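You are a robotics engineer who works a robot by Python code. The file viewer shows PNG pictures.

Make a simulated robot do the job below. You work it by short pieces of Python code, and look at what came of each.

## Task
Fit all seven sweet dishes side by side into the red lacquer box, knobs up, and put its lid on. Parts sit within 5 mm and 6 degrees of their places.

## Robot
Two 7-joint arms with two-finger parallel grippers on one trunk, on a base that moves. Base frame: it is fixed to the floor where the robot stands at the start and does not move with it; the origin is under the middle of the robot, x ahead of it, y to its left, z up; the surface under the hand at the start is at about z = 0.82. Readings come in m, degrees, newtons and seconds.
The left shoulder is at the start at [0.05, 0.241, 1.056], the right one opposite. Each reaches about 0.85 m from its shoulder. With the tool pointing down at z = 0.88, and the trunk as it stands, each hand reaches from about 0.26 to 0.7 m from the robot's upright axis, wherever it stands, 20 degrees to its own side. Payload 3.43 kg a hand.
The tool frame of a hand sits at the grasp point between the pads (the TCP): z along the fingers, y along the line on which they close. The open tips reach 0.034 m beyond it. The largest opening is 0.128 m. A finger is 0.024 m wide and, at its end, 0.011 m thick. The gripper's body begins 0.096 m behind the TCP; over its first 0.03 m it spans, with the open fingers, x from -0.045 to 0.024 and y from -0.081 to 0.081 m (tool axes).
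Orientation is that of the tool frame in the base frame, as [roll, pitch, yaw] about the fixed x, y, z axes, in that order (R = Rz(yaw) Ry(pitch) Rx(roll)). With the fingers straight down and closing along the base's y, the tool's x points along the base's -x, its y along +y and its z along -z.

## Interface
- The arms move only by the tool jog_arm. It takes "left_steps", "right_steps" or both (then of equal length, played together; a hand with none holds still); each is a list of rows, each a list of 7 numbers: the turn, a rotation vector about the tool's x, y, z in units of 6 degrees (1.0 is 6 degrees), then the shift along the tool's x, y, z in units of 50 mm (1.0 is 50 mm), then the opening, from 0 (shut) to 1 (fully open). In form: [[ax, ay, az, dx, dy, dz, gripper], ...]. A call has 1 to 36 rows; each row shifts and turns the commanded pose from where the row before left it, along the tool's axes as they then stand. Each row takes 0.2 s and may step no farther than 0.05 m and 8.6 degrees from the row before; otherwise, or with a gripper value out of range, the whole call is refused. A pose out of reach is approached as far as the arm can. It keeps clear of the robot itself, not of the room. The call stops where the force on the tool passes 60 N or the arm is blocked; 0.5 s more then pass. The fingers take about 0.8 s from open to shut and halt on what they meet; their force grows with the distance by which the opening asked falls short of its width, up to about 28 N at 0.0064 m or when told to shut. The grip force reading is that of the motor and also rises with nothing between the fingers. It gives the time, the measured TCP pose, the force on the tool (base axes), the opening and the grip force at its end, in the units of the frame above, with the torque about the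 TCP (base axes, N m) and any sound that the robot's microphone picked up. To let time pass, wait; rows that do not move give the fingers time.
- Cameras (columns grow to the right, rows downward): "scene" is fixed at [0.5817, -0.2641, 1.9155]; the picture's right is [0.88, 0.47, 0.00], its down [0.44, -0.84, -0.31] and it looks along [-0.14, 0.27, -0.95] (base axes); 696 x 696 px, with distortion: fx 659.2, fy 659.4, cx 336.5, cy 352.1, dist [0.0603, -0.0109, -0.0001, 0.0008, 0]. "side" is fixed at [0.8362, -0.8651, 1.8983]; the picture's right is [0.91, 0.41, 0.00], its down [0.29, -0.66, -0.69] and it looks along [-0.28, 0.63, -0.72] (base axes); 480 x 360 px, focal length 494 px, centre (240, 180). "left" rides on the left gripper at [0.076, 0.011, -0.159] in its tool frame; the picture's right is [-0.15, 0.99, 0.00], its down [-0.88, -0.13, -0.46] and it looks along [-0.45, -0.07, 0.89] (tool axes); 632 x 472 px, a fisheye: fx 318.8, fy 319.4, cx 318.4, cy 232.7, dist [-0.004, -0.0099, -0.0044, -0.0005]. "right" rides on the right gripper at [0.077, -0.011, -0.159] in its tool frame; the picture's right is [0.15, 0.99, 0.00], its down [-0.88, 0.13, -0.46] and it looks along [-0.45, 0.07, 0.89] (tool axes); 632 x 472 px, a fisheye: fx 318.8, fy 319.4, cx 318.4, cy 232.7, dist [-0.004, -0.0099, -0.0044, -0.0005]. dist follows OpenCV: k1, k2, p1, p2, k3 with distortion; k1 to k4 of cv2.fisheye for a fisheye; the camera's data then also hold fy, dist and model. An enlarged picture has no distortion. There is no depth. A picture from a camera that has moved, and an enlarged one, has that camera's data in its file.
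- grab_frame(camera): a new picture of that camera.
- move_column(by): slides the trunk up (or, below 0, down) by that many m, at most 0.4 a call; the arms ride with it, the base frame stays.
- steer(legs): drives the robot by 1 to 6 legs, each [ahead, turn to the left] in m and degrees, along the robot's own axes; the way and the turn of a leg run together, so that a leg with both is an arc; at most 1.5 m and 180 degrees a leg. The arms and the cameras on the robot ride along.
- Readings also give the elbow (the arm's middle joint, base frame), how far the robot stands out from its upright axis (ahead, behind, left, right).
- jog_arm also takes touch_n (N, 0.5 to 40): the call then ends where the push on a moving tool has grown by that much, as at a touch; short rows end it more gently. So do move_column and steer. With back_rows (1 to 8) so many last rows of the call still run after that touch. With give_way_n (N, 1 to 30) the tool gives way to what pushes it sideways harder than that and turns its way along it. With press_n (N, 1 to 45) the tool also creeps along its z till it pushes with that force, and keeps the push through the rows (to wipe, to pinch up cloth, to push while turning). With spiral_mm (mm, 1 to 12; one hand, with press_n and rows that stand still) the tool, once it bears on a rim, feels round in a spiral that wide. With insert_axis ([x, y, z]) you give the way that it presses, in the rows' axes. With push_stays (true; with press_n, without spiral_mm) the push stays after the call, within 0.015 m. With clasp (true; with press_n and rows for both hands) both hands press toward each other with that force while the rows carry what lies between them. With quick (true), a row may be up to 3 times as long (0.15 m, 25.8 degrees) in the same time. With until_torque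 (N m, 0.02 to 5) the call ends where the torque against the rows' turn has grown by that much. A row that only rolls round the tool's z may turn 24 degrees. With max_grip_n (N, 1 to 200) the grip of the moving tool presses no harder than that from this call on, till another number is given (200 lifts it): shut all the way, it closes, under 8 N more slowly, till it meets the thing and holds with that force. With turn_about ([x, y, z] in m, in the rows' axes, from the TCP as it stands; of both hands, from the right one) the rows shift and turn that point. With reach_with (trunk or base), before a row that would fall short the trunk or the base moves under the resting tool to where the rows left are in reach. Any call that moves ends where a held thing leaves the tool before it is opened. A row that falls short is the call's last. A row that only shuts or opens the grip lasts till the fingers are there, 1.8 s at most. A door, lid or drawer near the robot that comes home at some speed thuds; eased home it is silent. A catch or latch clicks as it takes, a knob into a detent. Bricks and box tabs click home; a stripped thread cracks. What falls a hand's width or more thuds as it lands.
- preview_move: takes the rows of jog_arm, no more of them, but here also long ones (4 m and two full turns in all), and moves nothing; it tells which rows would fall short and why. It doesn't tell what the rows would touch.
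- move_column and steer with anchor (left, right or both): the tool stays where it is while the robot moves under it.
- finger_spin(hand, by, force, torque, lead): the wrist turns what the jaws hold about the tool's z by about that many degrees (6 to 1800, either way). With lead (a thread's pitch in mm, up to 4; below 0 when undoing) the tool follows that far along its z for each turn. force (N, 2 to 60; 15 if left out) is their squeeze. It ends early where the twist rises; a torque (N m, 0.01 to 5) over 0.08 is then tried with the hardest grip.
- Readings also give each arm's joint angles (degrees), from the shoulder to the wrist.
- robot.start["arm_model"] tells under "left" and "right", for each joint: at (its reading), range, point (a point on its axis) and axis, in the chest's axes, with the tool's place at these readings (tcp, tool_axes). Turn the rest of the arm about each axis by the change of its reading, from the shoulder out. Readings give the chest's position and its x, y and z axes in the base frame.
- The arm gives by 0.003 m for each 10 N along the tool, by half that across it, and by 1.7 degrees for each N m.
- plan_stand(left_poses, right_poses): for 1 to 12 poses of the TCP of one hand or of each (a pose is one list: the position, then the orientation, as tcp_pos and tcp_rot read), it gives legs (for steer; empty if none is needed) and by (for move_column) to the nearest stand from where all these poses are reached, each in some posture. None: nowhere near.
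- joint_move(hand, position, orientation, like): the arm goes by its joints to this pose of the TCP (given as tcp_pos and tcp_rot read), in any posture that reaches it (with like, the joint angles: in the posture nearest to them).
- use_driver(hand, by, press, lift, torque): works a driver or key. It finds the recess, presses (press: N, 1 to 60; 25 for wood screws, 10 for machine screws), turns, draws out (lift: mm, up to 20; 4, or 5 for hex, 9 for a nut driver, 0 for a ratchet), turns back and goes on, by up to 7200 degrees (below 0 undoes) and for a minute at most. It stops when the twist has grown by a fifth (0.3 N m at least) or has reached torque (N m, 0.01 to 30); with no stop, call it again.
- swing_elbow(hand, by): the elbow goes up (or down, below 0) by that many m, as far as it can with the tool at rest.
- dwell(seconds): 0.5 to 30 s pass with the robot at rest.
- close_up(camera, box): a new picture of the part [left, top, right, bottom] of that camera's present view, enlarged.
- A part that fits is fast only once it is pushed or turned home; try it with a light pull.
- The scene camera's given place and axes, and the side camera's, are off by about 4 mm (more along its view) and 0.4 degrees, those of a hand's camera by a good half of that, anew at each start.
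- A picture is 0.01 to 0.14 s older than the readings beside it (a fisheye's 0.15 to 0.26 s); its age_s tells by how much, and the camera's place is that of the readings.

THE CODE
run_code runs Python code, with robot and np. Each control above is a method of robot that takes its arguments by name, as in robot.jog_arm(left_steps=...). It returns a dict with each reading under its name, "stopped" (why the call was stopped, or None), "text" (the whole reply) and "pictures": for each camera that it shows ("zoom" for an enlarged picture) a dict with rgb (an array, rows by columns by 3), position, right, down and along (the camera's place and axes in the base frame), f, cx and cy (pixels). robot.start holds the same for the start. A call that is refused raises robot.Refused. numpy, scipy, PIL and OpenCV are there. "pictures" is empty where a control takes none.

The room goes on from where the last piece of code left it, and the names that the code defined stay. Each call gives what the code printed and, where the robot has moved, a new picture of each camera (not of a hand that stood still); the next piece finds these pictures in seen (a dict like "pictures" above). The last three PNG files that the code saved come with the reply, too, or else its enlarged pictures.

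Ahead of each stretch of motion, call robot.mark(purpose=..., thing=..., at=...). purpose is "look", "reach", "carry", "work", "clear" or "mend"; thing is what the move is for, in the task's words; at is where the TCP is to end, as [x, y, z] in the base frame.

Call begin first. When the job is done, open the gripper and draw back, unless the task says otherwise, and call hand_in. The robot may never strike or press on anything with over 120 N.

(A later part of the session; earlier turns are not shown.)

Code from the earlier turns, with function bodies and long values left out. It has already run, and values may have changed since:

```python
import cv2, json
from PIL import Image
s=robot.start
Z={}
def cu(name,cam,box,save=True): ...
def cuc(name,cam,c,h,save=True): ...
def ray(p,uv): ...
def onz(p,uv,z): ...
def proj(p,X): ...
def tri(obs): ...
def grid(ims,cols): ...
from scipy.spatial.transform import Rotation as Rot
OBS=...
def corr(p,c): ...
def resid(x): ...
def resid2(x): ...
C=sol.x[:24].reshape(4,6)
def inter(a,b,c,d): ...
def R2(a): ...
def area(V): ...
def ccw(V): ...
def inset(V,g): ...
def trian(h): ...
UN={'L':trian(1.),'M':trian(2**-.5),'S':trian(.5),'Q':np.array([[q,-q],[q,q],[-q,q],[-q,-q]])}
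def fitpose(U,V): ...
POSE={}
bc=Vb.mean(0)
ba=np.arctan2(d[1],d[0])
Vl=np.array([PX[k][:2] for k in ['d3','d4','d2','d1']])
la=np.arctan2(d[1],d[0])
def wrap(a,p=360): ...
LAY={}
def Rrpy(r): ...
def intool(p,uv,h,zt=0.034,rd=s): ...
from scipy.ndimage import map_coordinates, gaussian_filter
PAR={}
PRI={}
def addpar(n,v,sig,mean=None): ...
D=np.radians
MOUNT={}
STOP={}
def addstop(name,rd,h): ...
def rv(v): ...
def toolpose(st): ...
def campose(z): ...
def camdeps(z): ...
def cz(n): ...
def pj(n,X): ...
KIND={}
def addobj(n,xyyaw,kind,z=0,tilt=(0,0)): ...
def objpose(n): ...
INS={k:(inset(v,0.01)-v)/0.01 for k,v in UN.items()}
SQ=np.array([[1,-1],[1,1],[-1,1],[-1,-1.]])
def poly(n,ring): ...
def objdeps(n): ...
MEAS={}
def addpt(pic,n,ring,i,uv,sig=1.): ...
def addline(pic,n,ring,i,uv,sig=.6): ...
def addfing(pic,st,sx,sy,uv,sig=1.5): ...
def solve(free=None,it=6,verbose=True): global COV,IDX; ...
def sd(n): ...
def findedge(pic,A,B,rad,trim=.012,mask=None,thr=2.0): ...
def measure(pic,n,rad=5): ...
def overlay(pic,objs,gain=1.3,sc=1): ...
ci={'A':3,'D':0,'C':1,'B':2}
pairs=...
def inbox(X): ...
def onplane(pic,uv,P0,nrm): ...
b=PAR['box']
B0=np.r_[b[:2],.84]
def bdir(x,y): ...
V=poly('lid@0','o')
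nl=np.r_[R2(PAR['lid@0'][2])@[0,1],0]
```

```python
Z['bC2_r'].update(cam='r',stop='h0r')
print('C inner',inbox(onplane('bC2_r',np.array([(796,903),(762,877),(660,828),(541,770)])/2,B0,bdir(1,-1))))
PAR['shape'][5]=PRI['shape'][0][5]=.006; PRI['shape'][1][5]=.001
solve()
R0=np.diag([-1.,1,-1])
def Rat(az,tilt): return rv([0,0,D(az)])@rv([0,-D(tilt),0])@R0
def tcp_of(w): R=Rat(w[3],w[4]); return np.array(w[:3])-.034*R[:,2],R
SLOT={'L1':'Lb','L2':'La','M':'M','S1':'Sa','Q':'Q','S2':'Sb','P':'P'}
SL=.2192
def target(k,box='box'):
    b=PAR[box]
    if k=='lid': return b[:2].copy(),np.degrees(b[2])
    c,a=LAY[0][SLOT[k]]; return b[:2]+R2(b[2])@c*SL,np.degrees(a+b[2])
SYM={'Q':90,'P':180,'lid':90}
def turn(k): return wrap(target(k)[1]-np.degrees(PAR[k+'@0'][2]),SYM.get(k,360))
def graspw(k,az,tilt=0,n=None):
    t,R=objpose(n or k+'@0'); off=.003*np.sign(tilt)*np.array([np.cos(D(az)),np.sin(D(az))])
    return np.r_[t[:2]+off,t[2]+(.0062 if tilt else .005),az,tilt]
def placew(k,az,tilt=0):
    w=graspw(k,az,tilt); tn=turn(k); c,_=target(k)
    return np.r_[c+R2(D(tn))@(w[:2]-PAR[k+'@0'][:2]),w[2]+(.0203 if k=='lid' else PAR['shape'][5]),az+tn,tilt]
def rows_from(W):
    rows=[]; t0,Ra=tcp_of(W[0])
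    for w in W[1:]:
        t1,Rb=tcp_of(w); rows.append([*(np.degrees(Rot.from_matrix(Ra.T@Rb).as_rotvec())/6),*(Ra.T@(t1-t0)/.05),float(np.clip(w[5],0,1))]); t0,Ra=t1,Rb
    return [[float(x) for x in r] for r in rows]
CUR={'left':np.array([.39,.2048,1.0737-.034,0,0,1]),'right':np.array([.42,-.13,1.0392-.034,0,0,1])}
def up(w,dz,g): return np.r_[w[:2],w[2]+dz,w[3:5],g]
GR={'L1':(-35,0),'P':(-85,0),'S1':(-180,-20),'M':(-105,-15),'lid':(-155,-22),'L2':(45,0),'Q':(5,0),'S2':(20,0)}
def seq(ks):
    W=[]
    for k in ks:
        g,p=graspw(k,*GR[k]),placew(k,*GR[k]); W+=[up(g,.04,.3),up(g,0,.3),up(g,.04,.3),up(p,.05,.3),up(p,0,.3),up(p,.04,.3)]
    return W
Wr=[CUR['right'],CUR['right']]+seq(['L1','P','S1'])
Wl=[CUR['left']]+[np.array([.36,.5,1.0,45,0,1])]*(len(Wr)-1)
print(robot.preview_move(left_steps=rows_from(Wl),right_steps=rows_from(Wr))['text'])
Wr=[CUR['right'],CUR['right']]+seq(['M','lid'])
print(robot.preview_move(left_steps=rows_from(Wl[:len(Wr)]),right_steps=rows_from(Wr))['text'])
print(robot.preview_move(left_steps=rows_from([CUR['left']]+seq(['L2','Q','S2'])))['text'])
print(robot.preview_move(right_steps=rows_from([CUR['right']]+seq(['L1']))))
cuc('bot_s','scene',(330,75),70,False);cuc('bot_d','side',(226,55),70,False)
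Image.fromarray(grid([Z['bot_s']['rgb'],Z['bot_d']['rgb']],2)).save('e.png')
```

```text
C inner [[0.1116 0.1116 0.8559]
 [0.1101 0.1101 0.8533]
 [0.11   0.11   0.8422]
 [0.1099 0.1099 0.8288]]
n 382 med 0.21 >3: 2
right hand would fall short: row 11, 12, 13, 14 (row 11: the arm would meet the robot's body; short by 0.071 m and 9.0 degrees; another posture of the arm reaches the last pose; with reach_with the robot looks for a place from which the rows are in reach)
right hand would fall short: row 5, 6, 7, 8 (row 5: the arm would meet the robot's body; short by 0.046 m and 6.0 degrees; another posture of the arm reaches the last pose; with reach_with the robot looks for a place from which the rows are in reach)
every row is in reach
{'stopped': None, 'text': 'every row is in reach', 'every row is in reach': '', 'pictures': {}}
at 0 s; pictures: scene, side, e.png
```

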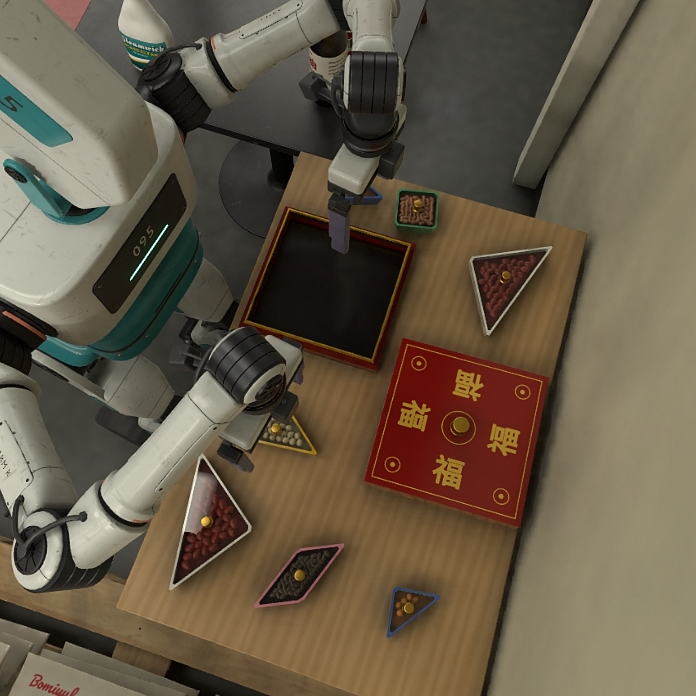

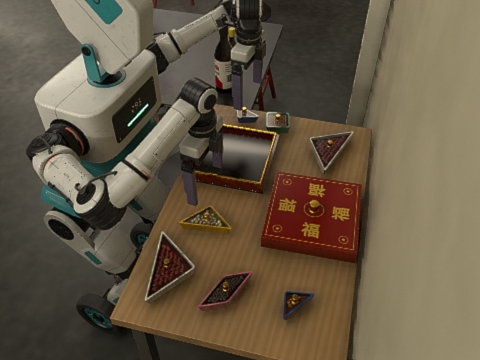

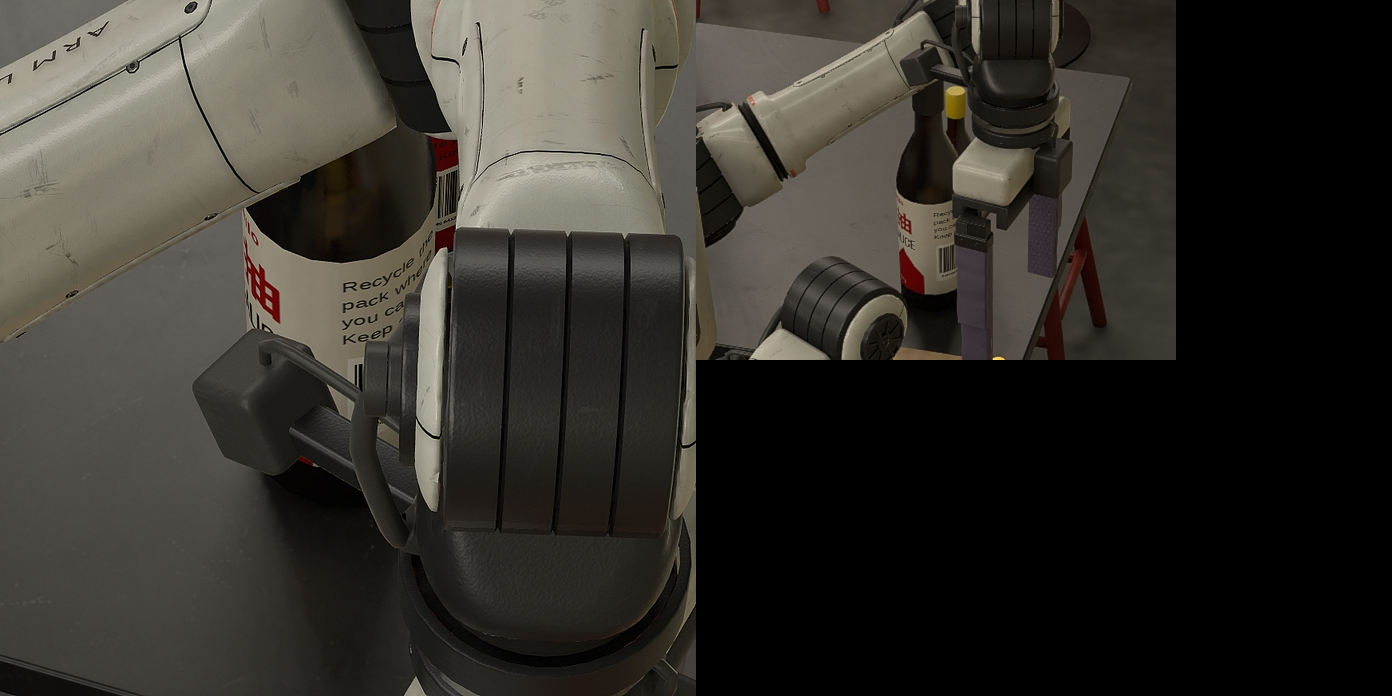

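```python
Z['bot_s'].update(cam='s',stop=None);Z['bot_d'].update(cam='d',stop=None)
X,res=tri([(cz('bot_s'),(346,287)),(cz('fing_d'),((1267-960)/2,(843-720)/2))]);print('label R',X,res)
print('bottle top>=',onplane('bot_d',[(232,80),(230,335)],X+[-.015,.04,0],np.array([-.4,.91,0])))
SLOT={'L1':'Lb','L2':'La','M':'M','S1':'Sb','Q':'Q','S2':'Sa','P':'P'}
def target(k,box='box'):
    b=PAR[box]
    if k=='lid': return b[:2].copy(),np.degrees(b[2])
    c,a=LAY[1][SLOT[k]]; return b[:2]+R2(b[2])@c*SL,np.degrees(a+b[2])
PAR['shape'][5]=PRI['shape'][0][5]=.007
GR={'L1':(-45,0),'P':(-25,0),'S1':(-35,23),'M':(5,0),'lid':(-158,-22),'L2':(25,0),'Q':(15,0),'S2':(25,0)}
for k in GR: print(k,graspw(k,*GR[k]),placew(k,*GR[k]))
Wr=[CUR['right'],CUR['right']]+seq(['L1','P','S1','lid'])
Wl=[CUR['left']]+[np.array([.42,.45,1.0,45,0,1])]*(len(Wr)-1)
print(robot.preview_move(left_steps=rows_from(Wl[:-6]),right_steps=rows_from(Wr[:-6]))['text'])
Wr=[CUR['right'],CUR['right']]+seq(['P','S1','lid'])
print(robot.preview_move(left_steps=rows_from(Wl[:len(Wr)]),right_steps=rows_from(Wr))['text'])
Wl=[CUR['left']]+seq(['L2','Q','S2','M']); Wr=[CUR['right']]+[up(graspw('P',*GR['P']),.04,.3)]*(len(Wl)-1)
print(robot.preview_move(left_steps=rows_from(Wl),right_steps=rows_from(Wr))['text'])
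```

```text
label R [0.1564 0.547  0.8725] [0.0002 0.0002]
bottle top>= [[0.1348 0.5841 1.0084]
 [0.1251 0.5799 0.6787]]
L1 [  0.3828  -0.29     0.8529 -45.       0.    ] [ 0.3742  0.0817  0.8599 35.8538  0.    ]
P [  0.5465  -0.2925   0.8529 -25.       0.    ] [ 0.2856  0.1131  0.8599 -4.3575  0.    ]
S1 [  0.7131  -0.2591   0.8541 -35.      23.    ] [   0.323     0.1476    0.8611 -177.8684   23.    ]
M [ 0.4073 -0.1156  0.8529  5.      0.    ] [ 0.2779  0.2136  0.8599 44.3403  0.    ]
lid [   0.669     0.0231    0.8682 -158.      -22.    ] [   0.3649    0.1548    0.8885 -159.8248  -22.    ]
L2 [ 0.629   0.303   0.8529 25.      0.    ] [ 0.4341  0.1659  0.8599 43.7542  0.    ]
Q [ 0.4344  0.3588  0.8529 15.      0.    ] [ 0.3529  0.2078  0.8599 48.2167  0.    ]
S2 [ 0.3173  0.3492  0.8529 25.      0.    ] [ 0.4009  0.2529  0.8599 50.4394  0.    ]
every row is in reach
every row is in reach
every row is in reach
at 0 s; pictures: scene, side
```

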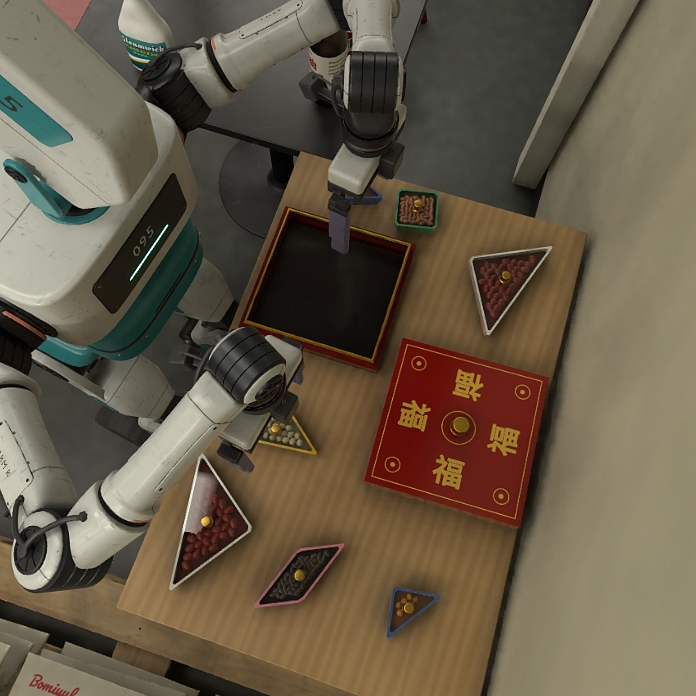

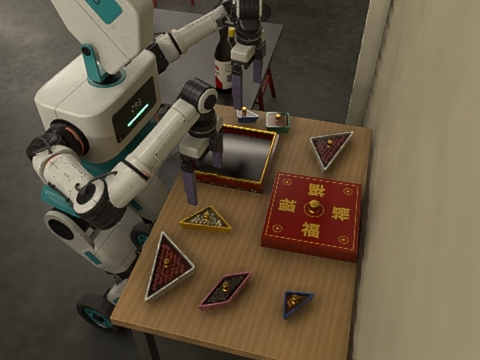

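```python
WT=np.array([1,1,1,.0052,.0052,0])
def path(W,blend=.04,v=.04,v0=.012,v1=.01):
    W=[np.array(w,float) for w in W]; dist=lambda a,b:np.linalg.norm((a-b)*WT)
    P=[W[0]]
    for i in range(1,len(W)-1):
        a,b,c=W[i-1:i+2]; da,dc=dist(a,b),dist(b,c)
        ra=min(blend,da*(.75 if i==1 else .5)); rc=min(blend,dc*(.75 if i==len(W)-2 else .5))
        p0=b+(a-b)*ra/da; p2=b+(c-b)*rc/dc
        P+=[(1-u)**2*p0+2*u*(1-u)*b+u*u*p2 for u in np.linspace(0,1,12)]
    P=np.array(P+[W[-1]]); dP=np.diff(P,axis=0)*WT
    ds=np.maximum(np.linalg.norm(dP[:,:3],axis=1),np.linalg.norm(dP[:,3:],axis=1))+1e-12
    S_=np.r_[0,np.cumsum(ds)]; L=S_[-1]
    for n in range(1,80):
        i=np.arange(n); st=np.minimum(v,np.minimum(v0*(1+i),v1*(n-i)))
        if st.sum()>=L: break
    u=np.r_[0,np.cumsum(st)]/st.sum()*L
    return np.stack([np.interp(u,S_,P[:,j]) for j in range(6)],1)
LOG=[]
def report(h,r):
    global LAST
    LAST=r; t,R=tcp_of(CUR[h]); e=np.array(r[h+'_tcp_pos'])-t; er=np.degrees(Rot.from_matrix(Rrpy(r[h+'_tcp_rot'])@R.T).as_rotvec())
    LOG.append((h,CUR[h].copy(),e,er))
    print('t',r['time'],'stop',r['stopped'],'err mm',(e*1000).round(1),'deg',er.round(2),'F',r[h+'_ft_force'],'T',r[h+'_ft_torque'],'w',r[h+'_gripper_width'],r[h+'_finger_force'])
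    print('   q',r[h+'_joint angles'],'elbow',r[h+'_elbow'],'chest',r.get('chest position'),{k:v for k,v in r.items() if k not in s})
def go(h,W,kw={},**pk):
    P=path([CUR[h]]+list(W),**pk); r=robot.jog_arm(**{h+'_steps':rows_from(P)},**kw); CUR[h]=P[-1]; report(h,r); return r
def mark(p,thing,w): robot.mark(purpose=p,thing=thing,at=[float(x) for x in tcp_of(w)[0]])
NS=[0];CURSTOP={'left':'h0l','right':'h0r'};WID={}
def newstop(h,r=None):
    r=r or LAST; NS[0]+=1; n='h%d%s'%(NS[0],h[0]); addstop(n,r,h); CURSTOP[h]=n; WID[n]=r[h+'_gripper_width']; return n
CN={'scene':'s','side':'d','left':'l','right':'r'}
def shot(name,cam,X,margin=6,minh=None):
    z0=dict(s['pictures'][cam]); z0.update(cam=CN[cam],stop=CURSTOP.get(cam)); Z['_']=z0
    uv=proj(cz('_'),X); lo,hi=uv.min(0),uv.max(0); c=(lo+hi)/2; H_,W_=z0['rgb'].shape[:2]
    hh=np.maximum((hi-lo)/2+margin,minh or {'scene':58,'side':30}.get(cam,40))
    z=cu(name,cam,[max(0,c[0]-hh[0]),max(0,c[1]-hh[1]),min(W_,c[0]+hh[0]),min(H_,c[1]+hh[1])],False); z.update(cam=CN[cam],stop=CURSTOP.get(cam))
    m=np.zeros(z['rgb'].shape[:2],np.uint8); cp,Rc=campose(z)
    for h,st in CURSTOP.items():
        t,R=toolpose(st); w=WID.get(st,.128)/2
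        bxs=[((-.014,.014),(sg*(w-.002),sg*(w+.014)),(0,.036)) for sg in(1,-1)]+[((-.016,.016),(sg*(w-.002),sg*(w+.021)),(-.1,.003)) for sg in(1,-1)]+[((-.047,.026),(-.083,.083),(-.125,-.094))]
        if cam!=h: bxs+=[((-.055,.045),(-.083,.083),(-.17,-.12)),((-.055,.055),(-.055,.055),(-.29,-.16)),((0,.1),(-.035,.035),(-.2,-.145))]
        for bx in bxs:
            Q=np.array([[x,y,zz] for x in bx[0] for y in bx[1] for zz in bx[2]])@R.T+t
            if ((Q-cp)@Rc[:,2]).min()<.01: continue
            cv2.fillConvexPoly(m,cv2.convexHull(np.clip(pj(name,Q),-3e4,3e4).astype(np.int32)),1)
    z['mask']=m; return name
NAME={'L1':'large triangular sweet dish (near)','L2':'large triangular sweet dish (far)','M':'yellow triangular sweet dish','P':'pink parallelogram sweet dish','Q':'green square sweet dish','S1':'small blue sweet dish (right)','S2':'small blue sweet dish (left)','lid':'lid of the red lacquer box'}
g=graspw('L1',*GR['L1']); mark('reach',NAME['L1'],g)
r=go('right',[up(g,.06,.32),up(g,.025,.32)])
print(r['text'])
st=newstop('right'); p=shot('L1h_r','right',poly('L1@0','o'))
im0=overlay(p,['L1@0'])
for rad in (8,4): print(measure(p,'L1@0',rad)); solve([st])
solve(it=3); print(PAR[st]*1000,PAR['L1@0'],PAR['shape'])
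Image.fromarray(grid([im0,overlay(p,['L1@0'])],2)).save('e.png')
```

```text
t 2.8 stop None err mm [ 0.9 -0.1 -0.5] deg [ 0.14 -0.28 -0.2 ] F [0.0, 0.0, 0.0] T [0.04, 0.0, 0.03] w 0.0398 0.1
   q [110.8, 65.7, -96.3, 118.0, -76.5, 96.8, -82.1] elbow [0.1878, -0.516, 1.1053] chest [0.0009, 0.0001, 1.0558] {"right joints allow a turn about the tool's z of": [250.0, -90.0]}
time: 2.8
left_tcp_pos: [0.39, 0.2046, 1.0736]
left_tcp_rot: [-180.0, 0.1, 179.9]
left_ft_force: [0.2, 0.2, -0.3]
left_ft_torque: [-0.02, -0.02, 0.01]
left_gripper_width: 0.1281
left_finger_force: 0.1
left_joint angles: [118.4, 43.1, -79.0, 99.2, -62.3, 115.2, -115.5]
left_elbow: [0.2588, 0.4377, 1.1746]
right_tcp_pos: [0.3837, -0.2901, 0.9114]
right_tcp_rot: [179.7, 0.1, 134.8]
right_ft_force: [0.0, 0.0, 0.0]
right_ft_torque: [0.04, 0.0, 0.03]
right_gripper_width: 0.0398
right_finger_force: 0.1
right_joint angles: [110.8, 65.7, -96.3, 118.0, -76.5, 96.8, -82.1]
right_elbow: [0.1878, -0.516, 1.1053]
right joints allow a turn about the tool's z of: [250.0, -90.0]
trunk travel left (down, up): [-0.228, 0.173]
robot x, y, heading: [0.0009, 0.002, 0.3]
stands out: [0.446, 0.28, 0.505, 0.579]
chest position: [0.0009, 0.0001, 1.0558]
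chest axes: [[1.0, 0.0, -0.0001], [0.0, 1.0, 0.0], [0.0001, 0.0, 1.0]]
0
numpy/_core/fromnumeric.py:3860: RuntimeWarning: Mean of empty slice.
  return _methods._mean(a, axis=axis, dtype=dtype,
numpy/_core/_methods.py:144: RuntimeWarning: invalid value encountered in scalar divide
  ret = ret.dtype.type(ret / rcount)
n 0 med nan >3: 0
0
n 0 med nan >3: 0
n 382 med 0.21 >3: 2
[0. 0. 0. 0. 0. 0.] [ 0.3828 -0.29    0.3267] [0.2195 0.0007 0.0036 0.8479 0.0171 0.007 ]
at 3 s; pictures: scene, right, side, e.png
```

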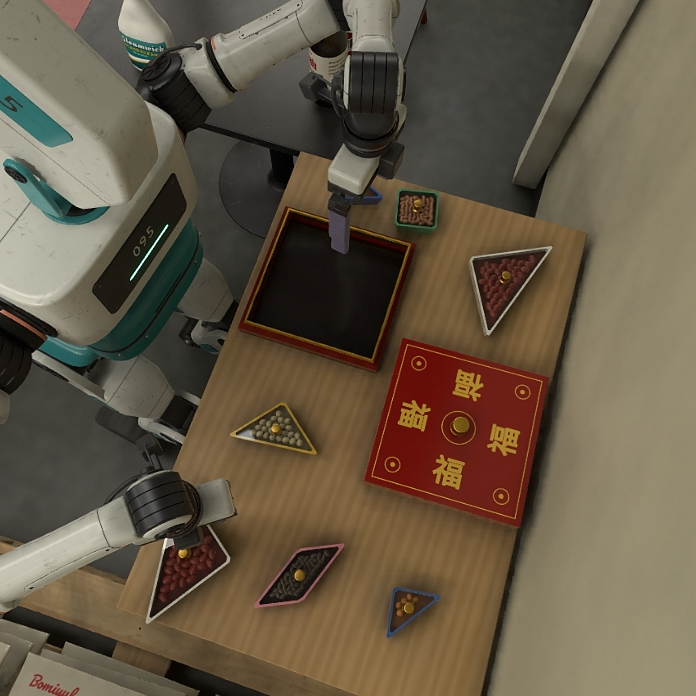

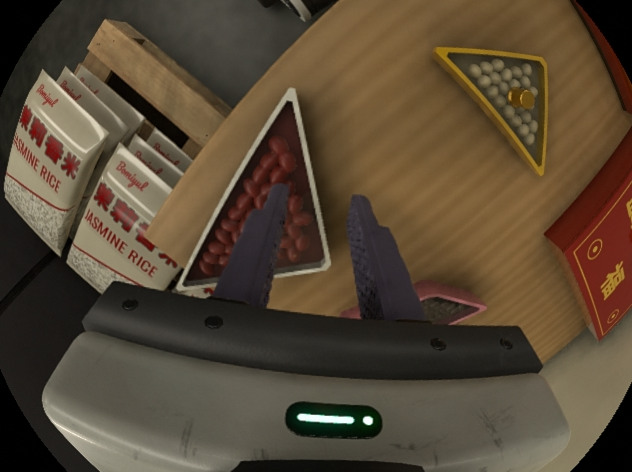

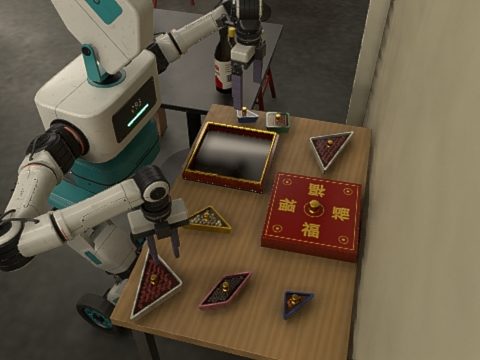

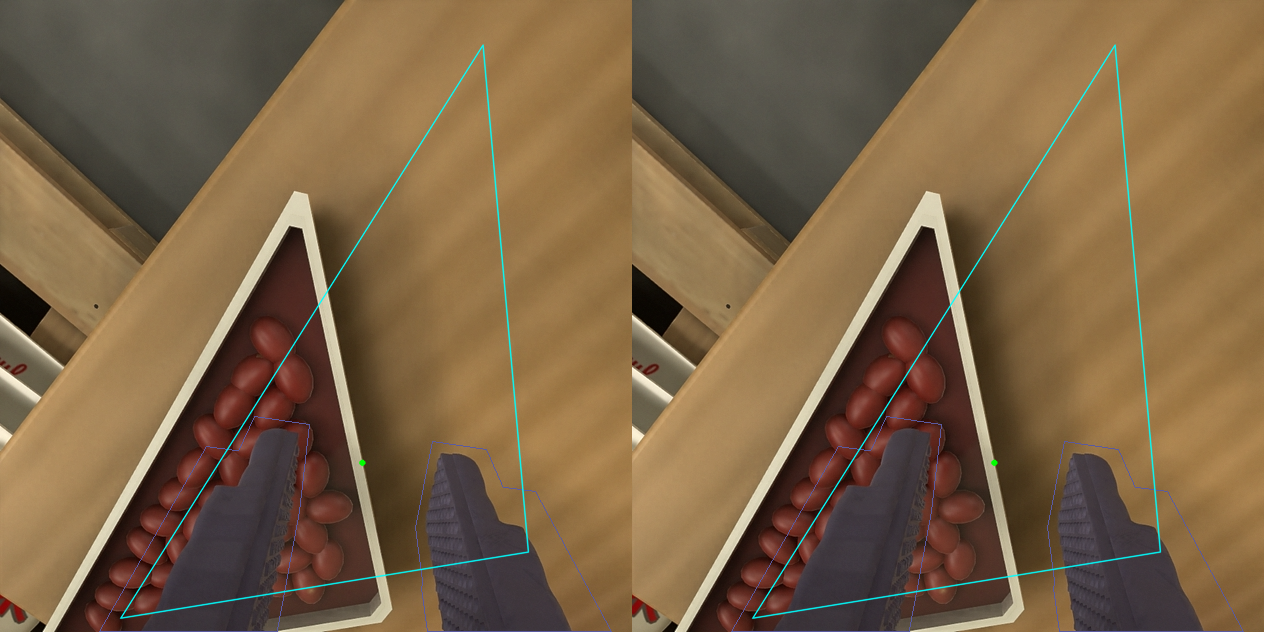

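```python
import warnings; warnings.filterwarnings('ignore')
NOW={k:k+'@0' for k in list(POSE)+['lid']}; NOW['box']='box'
Z['full_s']=dict(seen['scene'],cam='s',stop=None); Z['full_r']=dict(seen['right'],cam='r',stop=CURSTOP['right'])
kn=onz(cz('full_s'),[(183,553)],.865)[0]; ap=onz(cz('full_s'),[(230,559)],.848)[0]
e2=onz(cz('full_r'),[(293,88),(177,291)],.848)
a=np.arctan2(*(e2[0]-e2[1])[1::-1])-np.pi/2; print(kn,ap,e2,np.degrees(a))
addobj('L1@1',[kn[0],kn[1],a],'table'); NOW['L1']='L1@1'
ps=[shot('L1h2_'+CN[c],c,poly('L1@1','o')) for c in ('right','scene','side')]
for rad in (8,6,4): print([measure(p,'L1@1',rad) for p in ps]); solve(['L1@1'])
pm=shot('Mh_r','right',poly('M@0','o'))
for rad in (8,4): print(measure(pm,'M@0',rad)); solve(['L1@1',st])
print([measure(p,'L1@1',4) for p in ps])
pb=[shot('b%d1_s'%i,'scene',poly('box','red')[i]*.6+.4*B0) for i in range(4)]
print([measure(p,'box',3) for p in pb])
solve(it=4)
for n in [st,'L1@1','L1@0','shape','mr','box']: print(n,PAR[n]*1000,sd(n)*1000)
df=np.abs(seen['scene']['rgb'].astype(int)-s['pictures']['scene']['rgb']).max(2)
Image.fromarray(grid([overlay(p,['L1@1']) for p in ps]+[np.dstack([np.clip(df*3,0,255).astype(np.uint8)]*3)],2)).save('e.png')
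z=Z['L1h2_r']; t,R=STOP[st]; print(R.T@(z['position']-t),MOUNT['r'][0],np.degrees(Rot.from_matrix(np.stack([z['right'],z['down'],z['along']],1)@(R@MOUNT['r'][1]).T).as_rotvec()))
```

```text
[ 0.3771 -0.3449  0.865 ] [ 0.4416 -0.321   0.848 ] [[ 0.3128 -0.2585  0.848 ]
 [ 0.3804 -0.4555  0.848 ]] 18.95438877304047
[4, 2, 4]
n 20 med 2.1 >3: 4
[4, 2, 4]
n 20 med 1.86 >3: 4
[4, 2, 4]
n 20 med 1.83 >3: 4
2
n 24 med 0.34 >3: 0
3
n 26 med 0.38 >3: 0
[4, 2, 4]
[3, 4, 4, 3]
n 436 med 0.2 >3: 2
h1r [-0.6759  0.4856  0.253   0.2776  1.2414  0.4394] [0.312  0.3286 0.295  1.3961 1.5726 1.1822]
L1@1 [ 377.5568 -345.5677  331.9922] [0.3935 0.4209 1.4606]
L1@0 [ 383.6196 -291.1298  328.2955] [0.3737 0.3764 1.2632]
shape [220.0257   0.6755   3.6389 847.3391  17.1813   7.    ] [0.5858 0.0892 0.0352 0.5554 0.2935 1.    ]
mr [ 3.57    0.2954 -2.5097  1.4924 -0.8879  1.3851] [0.3701 0.3395 0.4955 1.3893 1.5404 1.0222]
box [362.1063 153.6864 168.7707] [0.3565 0.3455 0.9311]
[ 0.0762 -0.013  -0.1601] [ 0.0761 -0.0124 -0.1577] [ 0.0731  0.2077 -0.0202]
at 3 s; pictures: e.png
```

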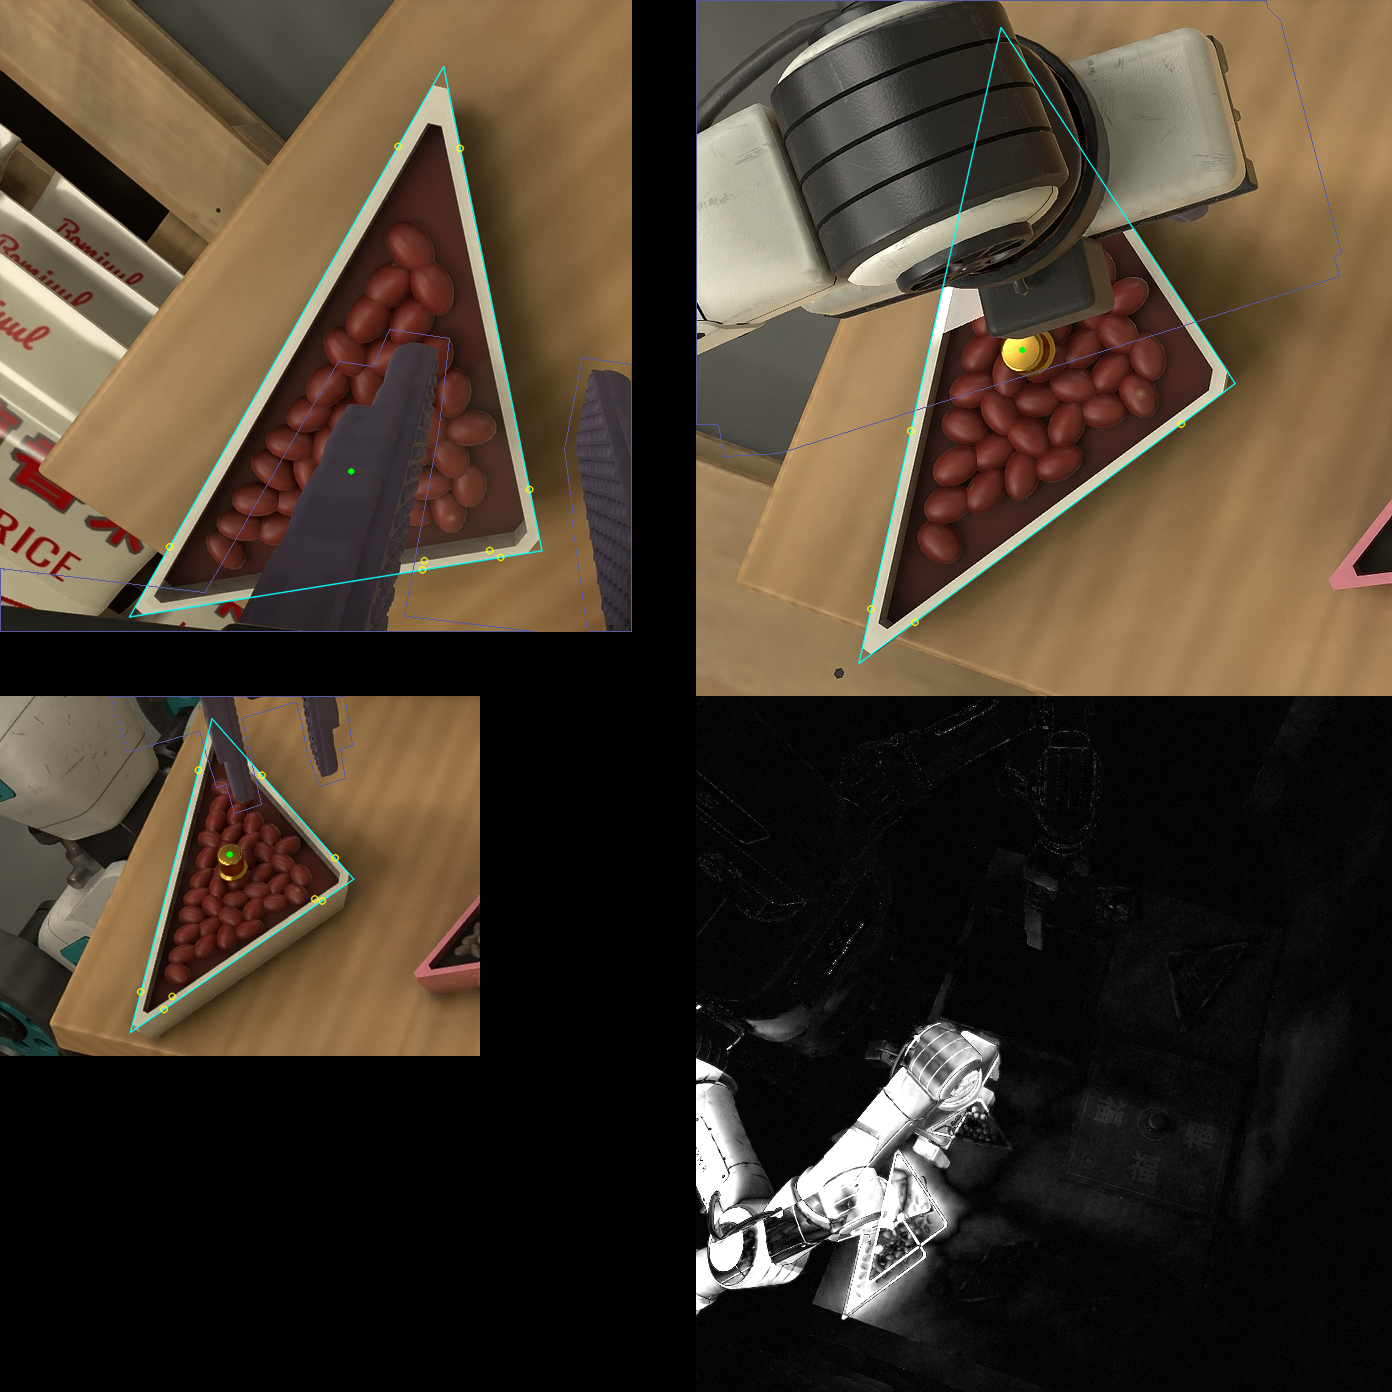

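```python
def turn(k): return wrap(target(k,NOW['box'])[1]-np.degrees(PAR[NOW[k]][2]),SYM.get(k,360))
def graspw(k,az,tilt=0):
    t,R=objpose(NOW[k]); off=.003*np.sign(tilt)*np.array([np.cos(D(az)),np.sin(D(az))])
    return np.r_[t[:2]+off,t[2]+(.0062 if tilt else .005),az,tilt]
def placew(k,az,tilt=0):
    w=graspw(k,az,tilt); tn=turn(k); c,_=target(k,NOW['box'])
    return np.r_[c+R2(D(tn))@(w[:2]-PAR[NOW[k]][:2]),w[2]+(.0203 if k=='lid' else PAR['shape'][5]),az+tn,tilt]
def toolerr(h):
    t,R=toolpose(CURSTOP[h]); tc,Rc=tcp_of(CUR[h])
    return (t+.034*R[:,2])-CUR[h][:3],np.degrees(Rot.from_matrix(R@Rc.T).as_rotvec())
def check_pick(h,k):
    st=newstop(h); n=NOW[k]; p=shot(k+st,h,poly(n,'o')); 
    for rad in (9,4): c=measure(p,n,rad); solve([st],it=4,verbose=False)
    rs=[np.abs(me[1]()).max() for kk,me in MEAS.items() if kk[0]==p]
    sides=len({kk[3] for kk in MEAS if kk[0]==p})
    ok=sides>=3 and np.median(rs)<2.5
    if ok: solve(it=3)
    e=toolerr(h); print('check',k,'edges',c,'sides',sides,np.round(rs,1),'tip err',(e[0]*1000).round(2),e[1].round(2),'noise',(PAR[st]*1000).round(2))
    return ok,p
g=graspw('L1',*GR['L1']); mark('reach',NAME['L1'],g)
r=go('right',[up(g,.028,.32),up(g,.018,.32)],blend=.02)
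ok,p=check_pick('right','L1')
if ok:
    g=graspw('L1',*GR['L1']); g[:3]-=toolerr('right')[0]
    r=go('right',[up(g,0,.32)],v0=.006,v1=.005)
    ok,p=check_pick('right','L1')
kp=poly(NOW['L1'],'k')
Image.fromarray(grid([overlay(p,[NOW['L1']]),Z[shot('k_r','right',kp,minh=30)]['rgb'],cv2.resize(Z[shot('k_d','side',kp)]['rgb'],None,fx=1.3,fy=1.3)],3)).save('e.png')
```

```text
t 3.9 stop None err mm [-0.1  0.6  0.9] deg [ 0.35 -0.07 -0.2 ] F [0.0, 0.5, -0.2] T [0.03, -0.04, 0.01] w 0.0398 0.0
   q [109.6, 74.4, -95.8, 116.9, -79.2, 98.9, -91.8] elbow [0.147, -0.5348, 1.0908] chest [0.0008, 0.0001, 1.0558] {"right joints allow a turn about the tool's z of": [260.0, -80.0]}
n 444 med 0.2 >3: 2
check L1 edges 4 sides 3 [0.6 1.1 0.6 0.8] tip err [0.6  0.87 1.64] [ 0.35 -0.13 -0.2 ] noise [ 0.57  0.1   0.78 -0.11 -1.06 -0.06]
t 4.8 stop None err mm [-0.7 -1.4 -0.3] deg [ 0.21 -0.07 -0.3 ] F [-0.2, -0.1, 0.1] T [-0.04, -0.01, 0.03] w 0.0398 0.0
   q [107.1, 75.4, -96.9, 118.0, -81.6, 96.2, -92.0] elbow [0.143, -0.5356, 1.0828] chest [0.0008, 0.0001, 1.0558] {"right joints allow a turn about the tool's z of": [260.0, -80.0]}
n 452 med 0.2 >3: 2
check L1 edges 4 sides 3 [0.4 0.4 1.  0.4] tip err [-0.41 -0.89 -0.54] [ 0.23 -0.07 -0.28] noise [ 0.27  0.4  -0.23  0.32  0.    0.3 ]
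at 5 s; pictures: scene, right, side, e.png
```

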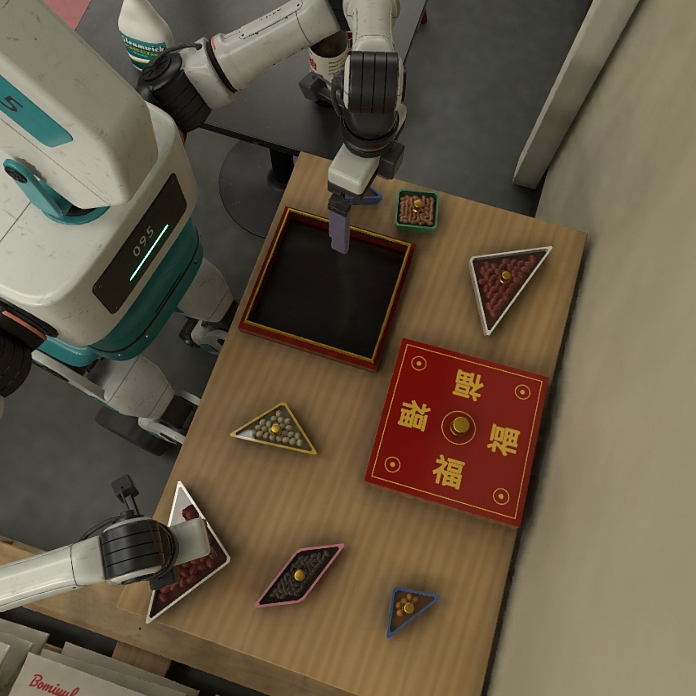

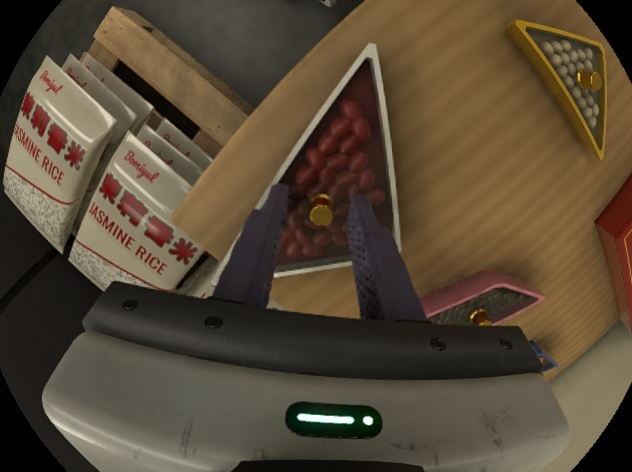

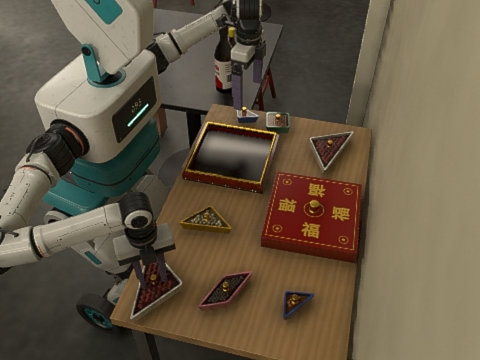

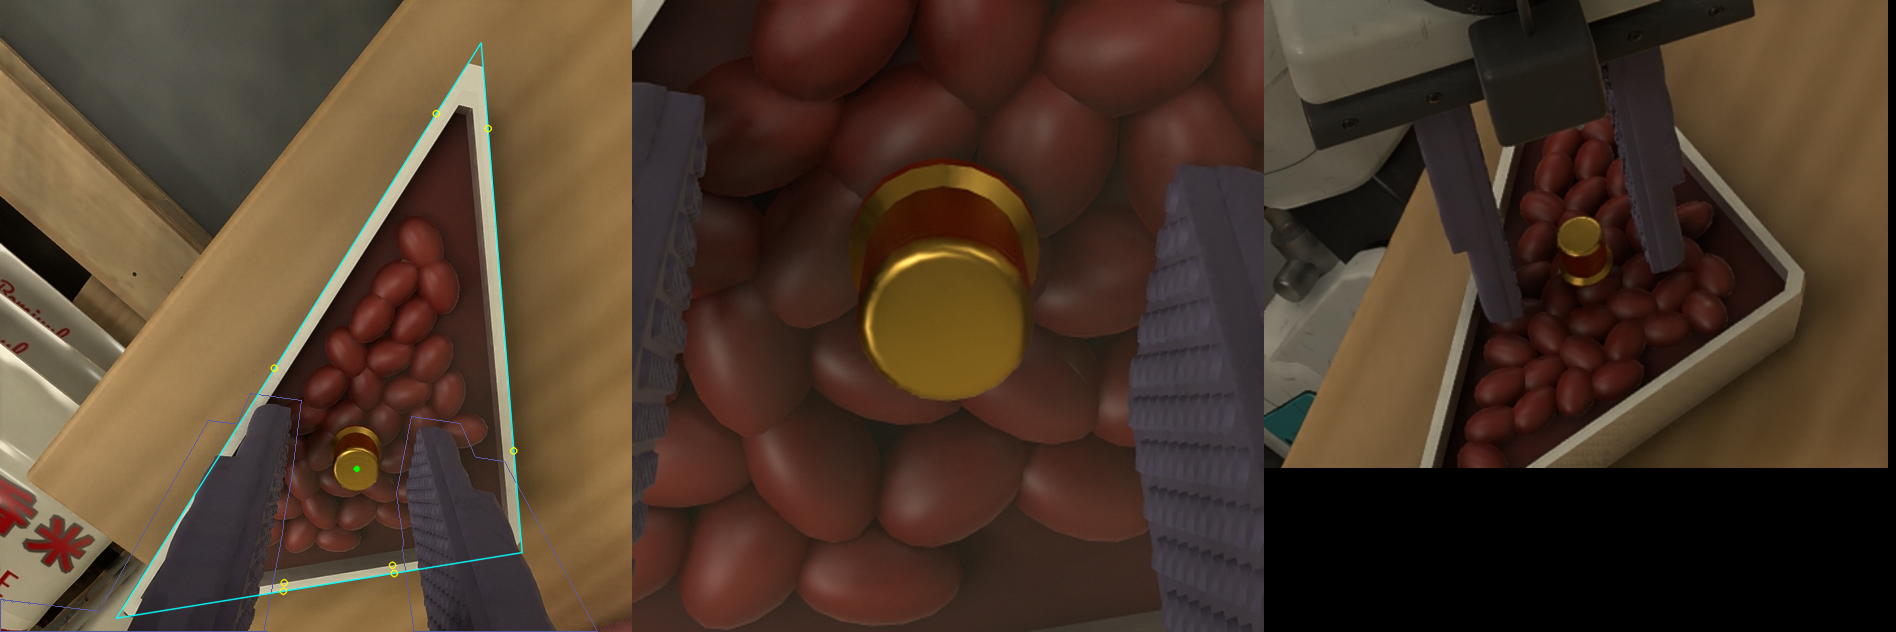

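```python
def grip(h,g,n=1):
    r=robot.jog_arm(**{h+'_steps':[[0,0,0,0,0,0,g]]*n}); CUR[h]=np.r_[CUR[h][:5],g]; report(h,r); return r
r=grip('right',0)
def refit_free(h,k,init,tag,extra=()):
    st=CURSTOP[h]; n='%s@%s'%(k,tag+st); t,R=init
    yaw=np.arctan2(R[1,0],R[0,0]); tl=Rot.from_matrix(R@rv([0,0,-yaw])).as_rotvec()
    addobj(n,[t[0],t[1],yaw],'free',t[2],tl[:2]); PRI[n][1][3:]=[.0015,.015,.015]
    p=shot(n,h,poly(n,'o'))
    for rad in (12,6,3): c=measure(p,n,rad); solve([n],it=4,verbose=False)
    ps=[p]
    for cam in extra:
        ps.append(shot(n+cam,cam,poly(n,'o')))
    return n,ps
def relpose(h,n):
    t,R=toolpose(CURSTOP[h]); to,Ro=objpose(n); return R.T@(to-t),R.T@Ro
def resids(ps): return [np.round([np.abs(me[1]()).max() for kk,me in MEAS.items() if kk[0]==p],1).tolist() for p in ps]
REL={}
def after_grip(h,k):
    st=newstop(h); t,R=toolpose(st); to,Ro=objpose(NOW[k]); to=to-R[:,1]*((to-t)@R[:,1])
    n,ps=refit_free(h,k,(to,Ro),'g'); REL[h]=relpose(h,n)
    print('grip',PAR[n][[0,1,3]],'yaw chg',wrap(np.degrees(PAR[n][2]-PAR[NOW[k]][2])).round(2),'tilt',np.degrees(PAR[n][4:]).round(2),'rel',(REL[h][0]*1000).round(1),resids(ps))
    return n,ps
n,ps=after_grip('right','L1')
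g=graspw('L2',*GR['L2']); mark('reach',NAME['L2'],g)
r=go('left',[up(g,.07,.32),up(g,.025,.32)])
ok,p=check_pick('left','L2')
Image.fromarray(grid([overlay(ps[0],[n]),overlay(p,[NOW['L2']])],2)).save('e.png')
for c,cc in (('scene',(335,58)),('side',(226,45))):
    cuc('bot_'+CN[c],c,cc,58,False).update(cam=CN[c],stop=None)
Image.fromarray(grid([Z['bot_s']['rgb'],cv2.resize(Z['bot_d']['rgb'],None,fx=2,fy=2)],2)).save('f.png')
```

```text
t 5.6 stop None err mm [-0.2  0.7 -0.2] deg [ 0.21 -0.07 -0.3 ] F [-0.1, 0.0, 0.2] T [0.0, 0.08, -0.02] w 0.0144 27.8
   q [107.2, 75.4, -96.8, 118.0, -81.4, 96.4, -92.0] elbow [0.143, -0.5356, 1.0828] chest [0.0008, 0.0001, 1.0558] {'left_mean force': [0.27, 0.15, -0.07], 'right_mean force': [0.07, 0.48, 0.23], "right joints allow a turn about the tool's z of": [260.0, -80.0]}
grip [ 0.376  -0.346   0.8471] yaw chg -0.16 tilt [ 0.05 -0.07] rel [ 0.1 -0.3 37. ] [[0.2, 0.0, 0.0, 0.3]]
t 8.2 stop None err mm [ 1.1 -2.1  1.3] deg [ 0.22 -0.01  0.  ] F [0.6, -0.2, 0.1] T [0.01, 0.01, 0.01] w 0.042 0.1
   q [102.4, 24.2, -101.0, 37.7, -78.7, 95.3, -142.2] elbow [0.3322, 0.3486, 1.1142] chest [0.0008, 0.0001, 1.0564] {"left joints allow a turn about the tool's z of": [30.0, -320.0]}
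check L2 edges 3 sides 2 [1.8 0.5 0.9] tip err [ 1.39 -0.91  1.02] [ 0.33 -0.01 -0.09] noise [ 0.29  1.02 -0.28  1.87 -0.09 -1.55]
at 8 s; pictures: scene, right, left, side, e.png, f.png
```

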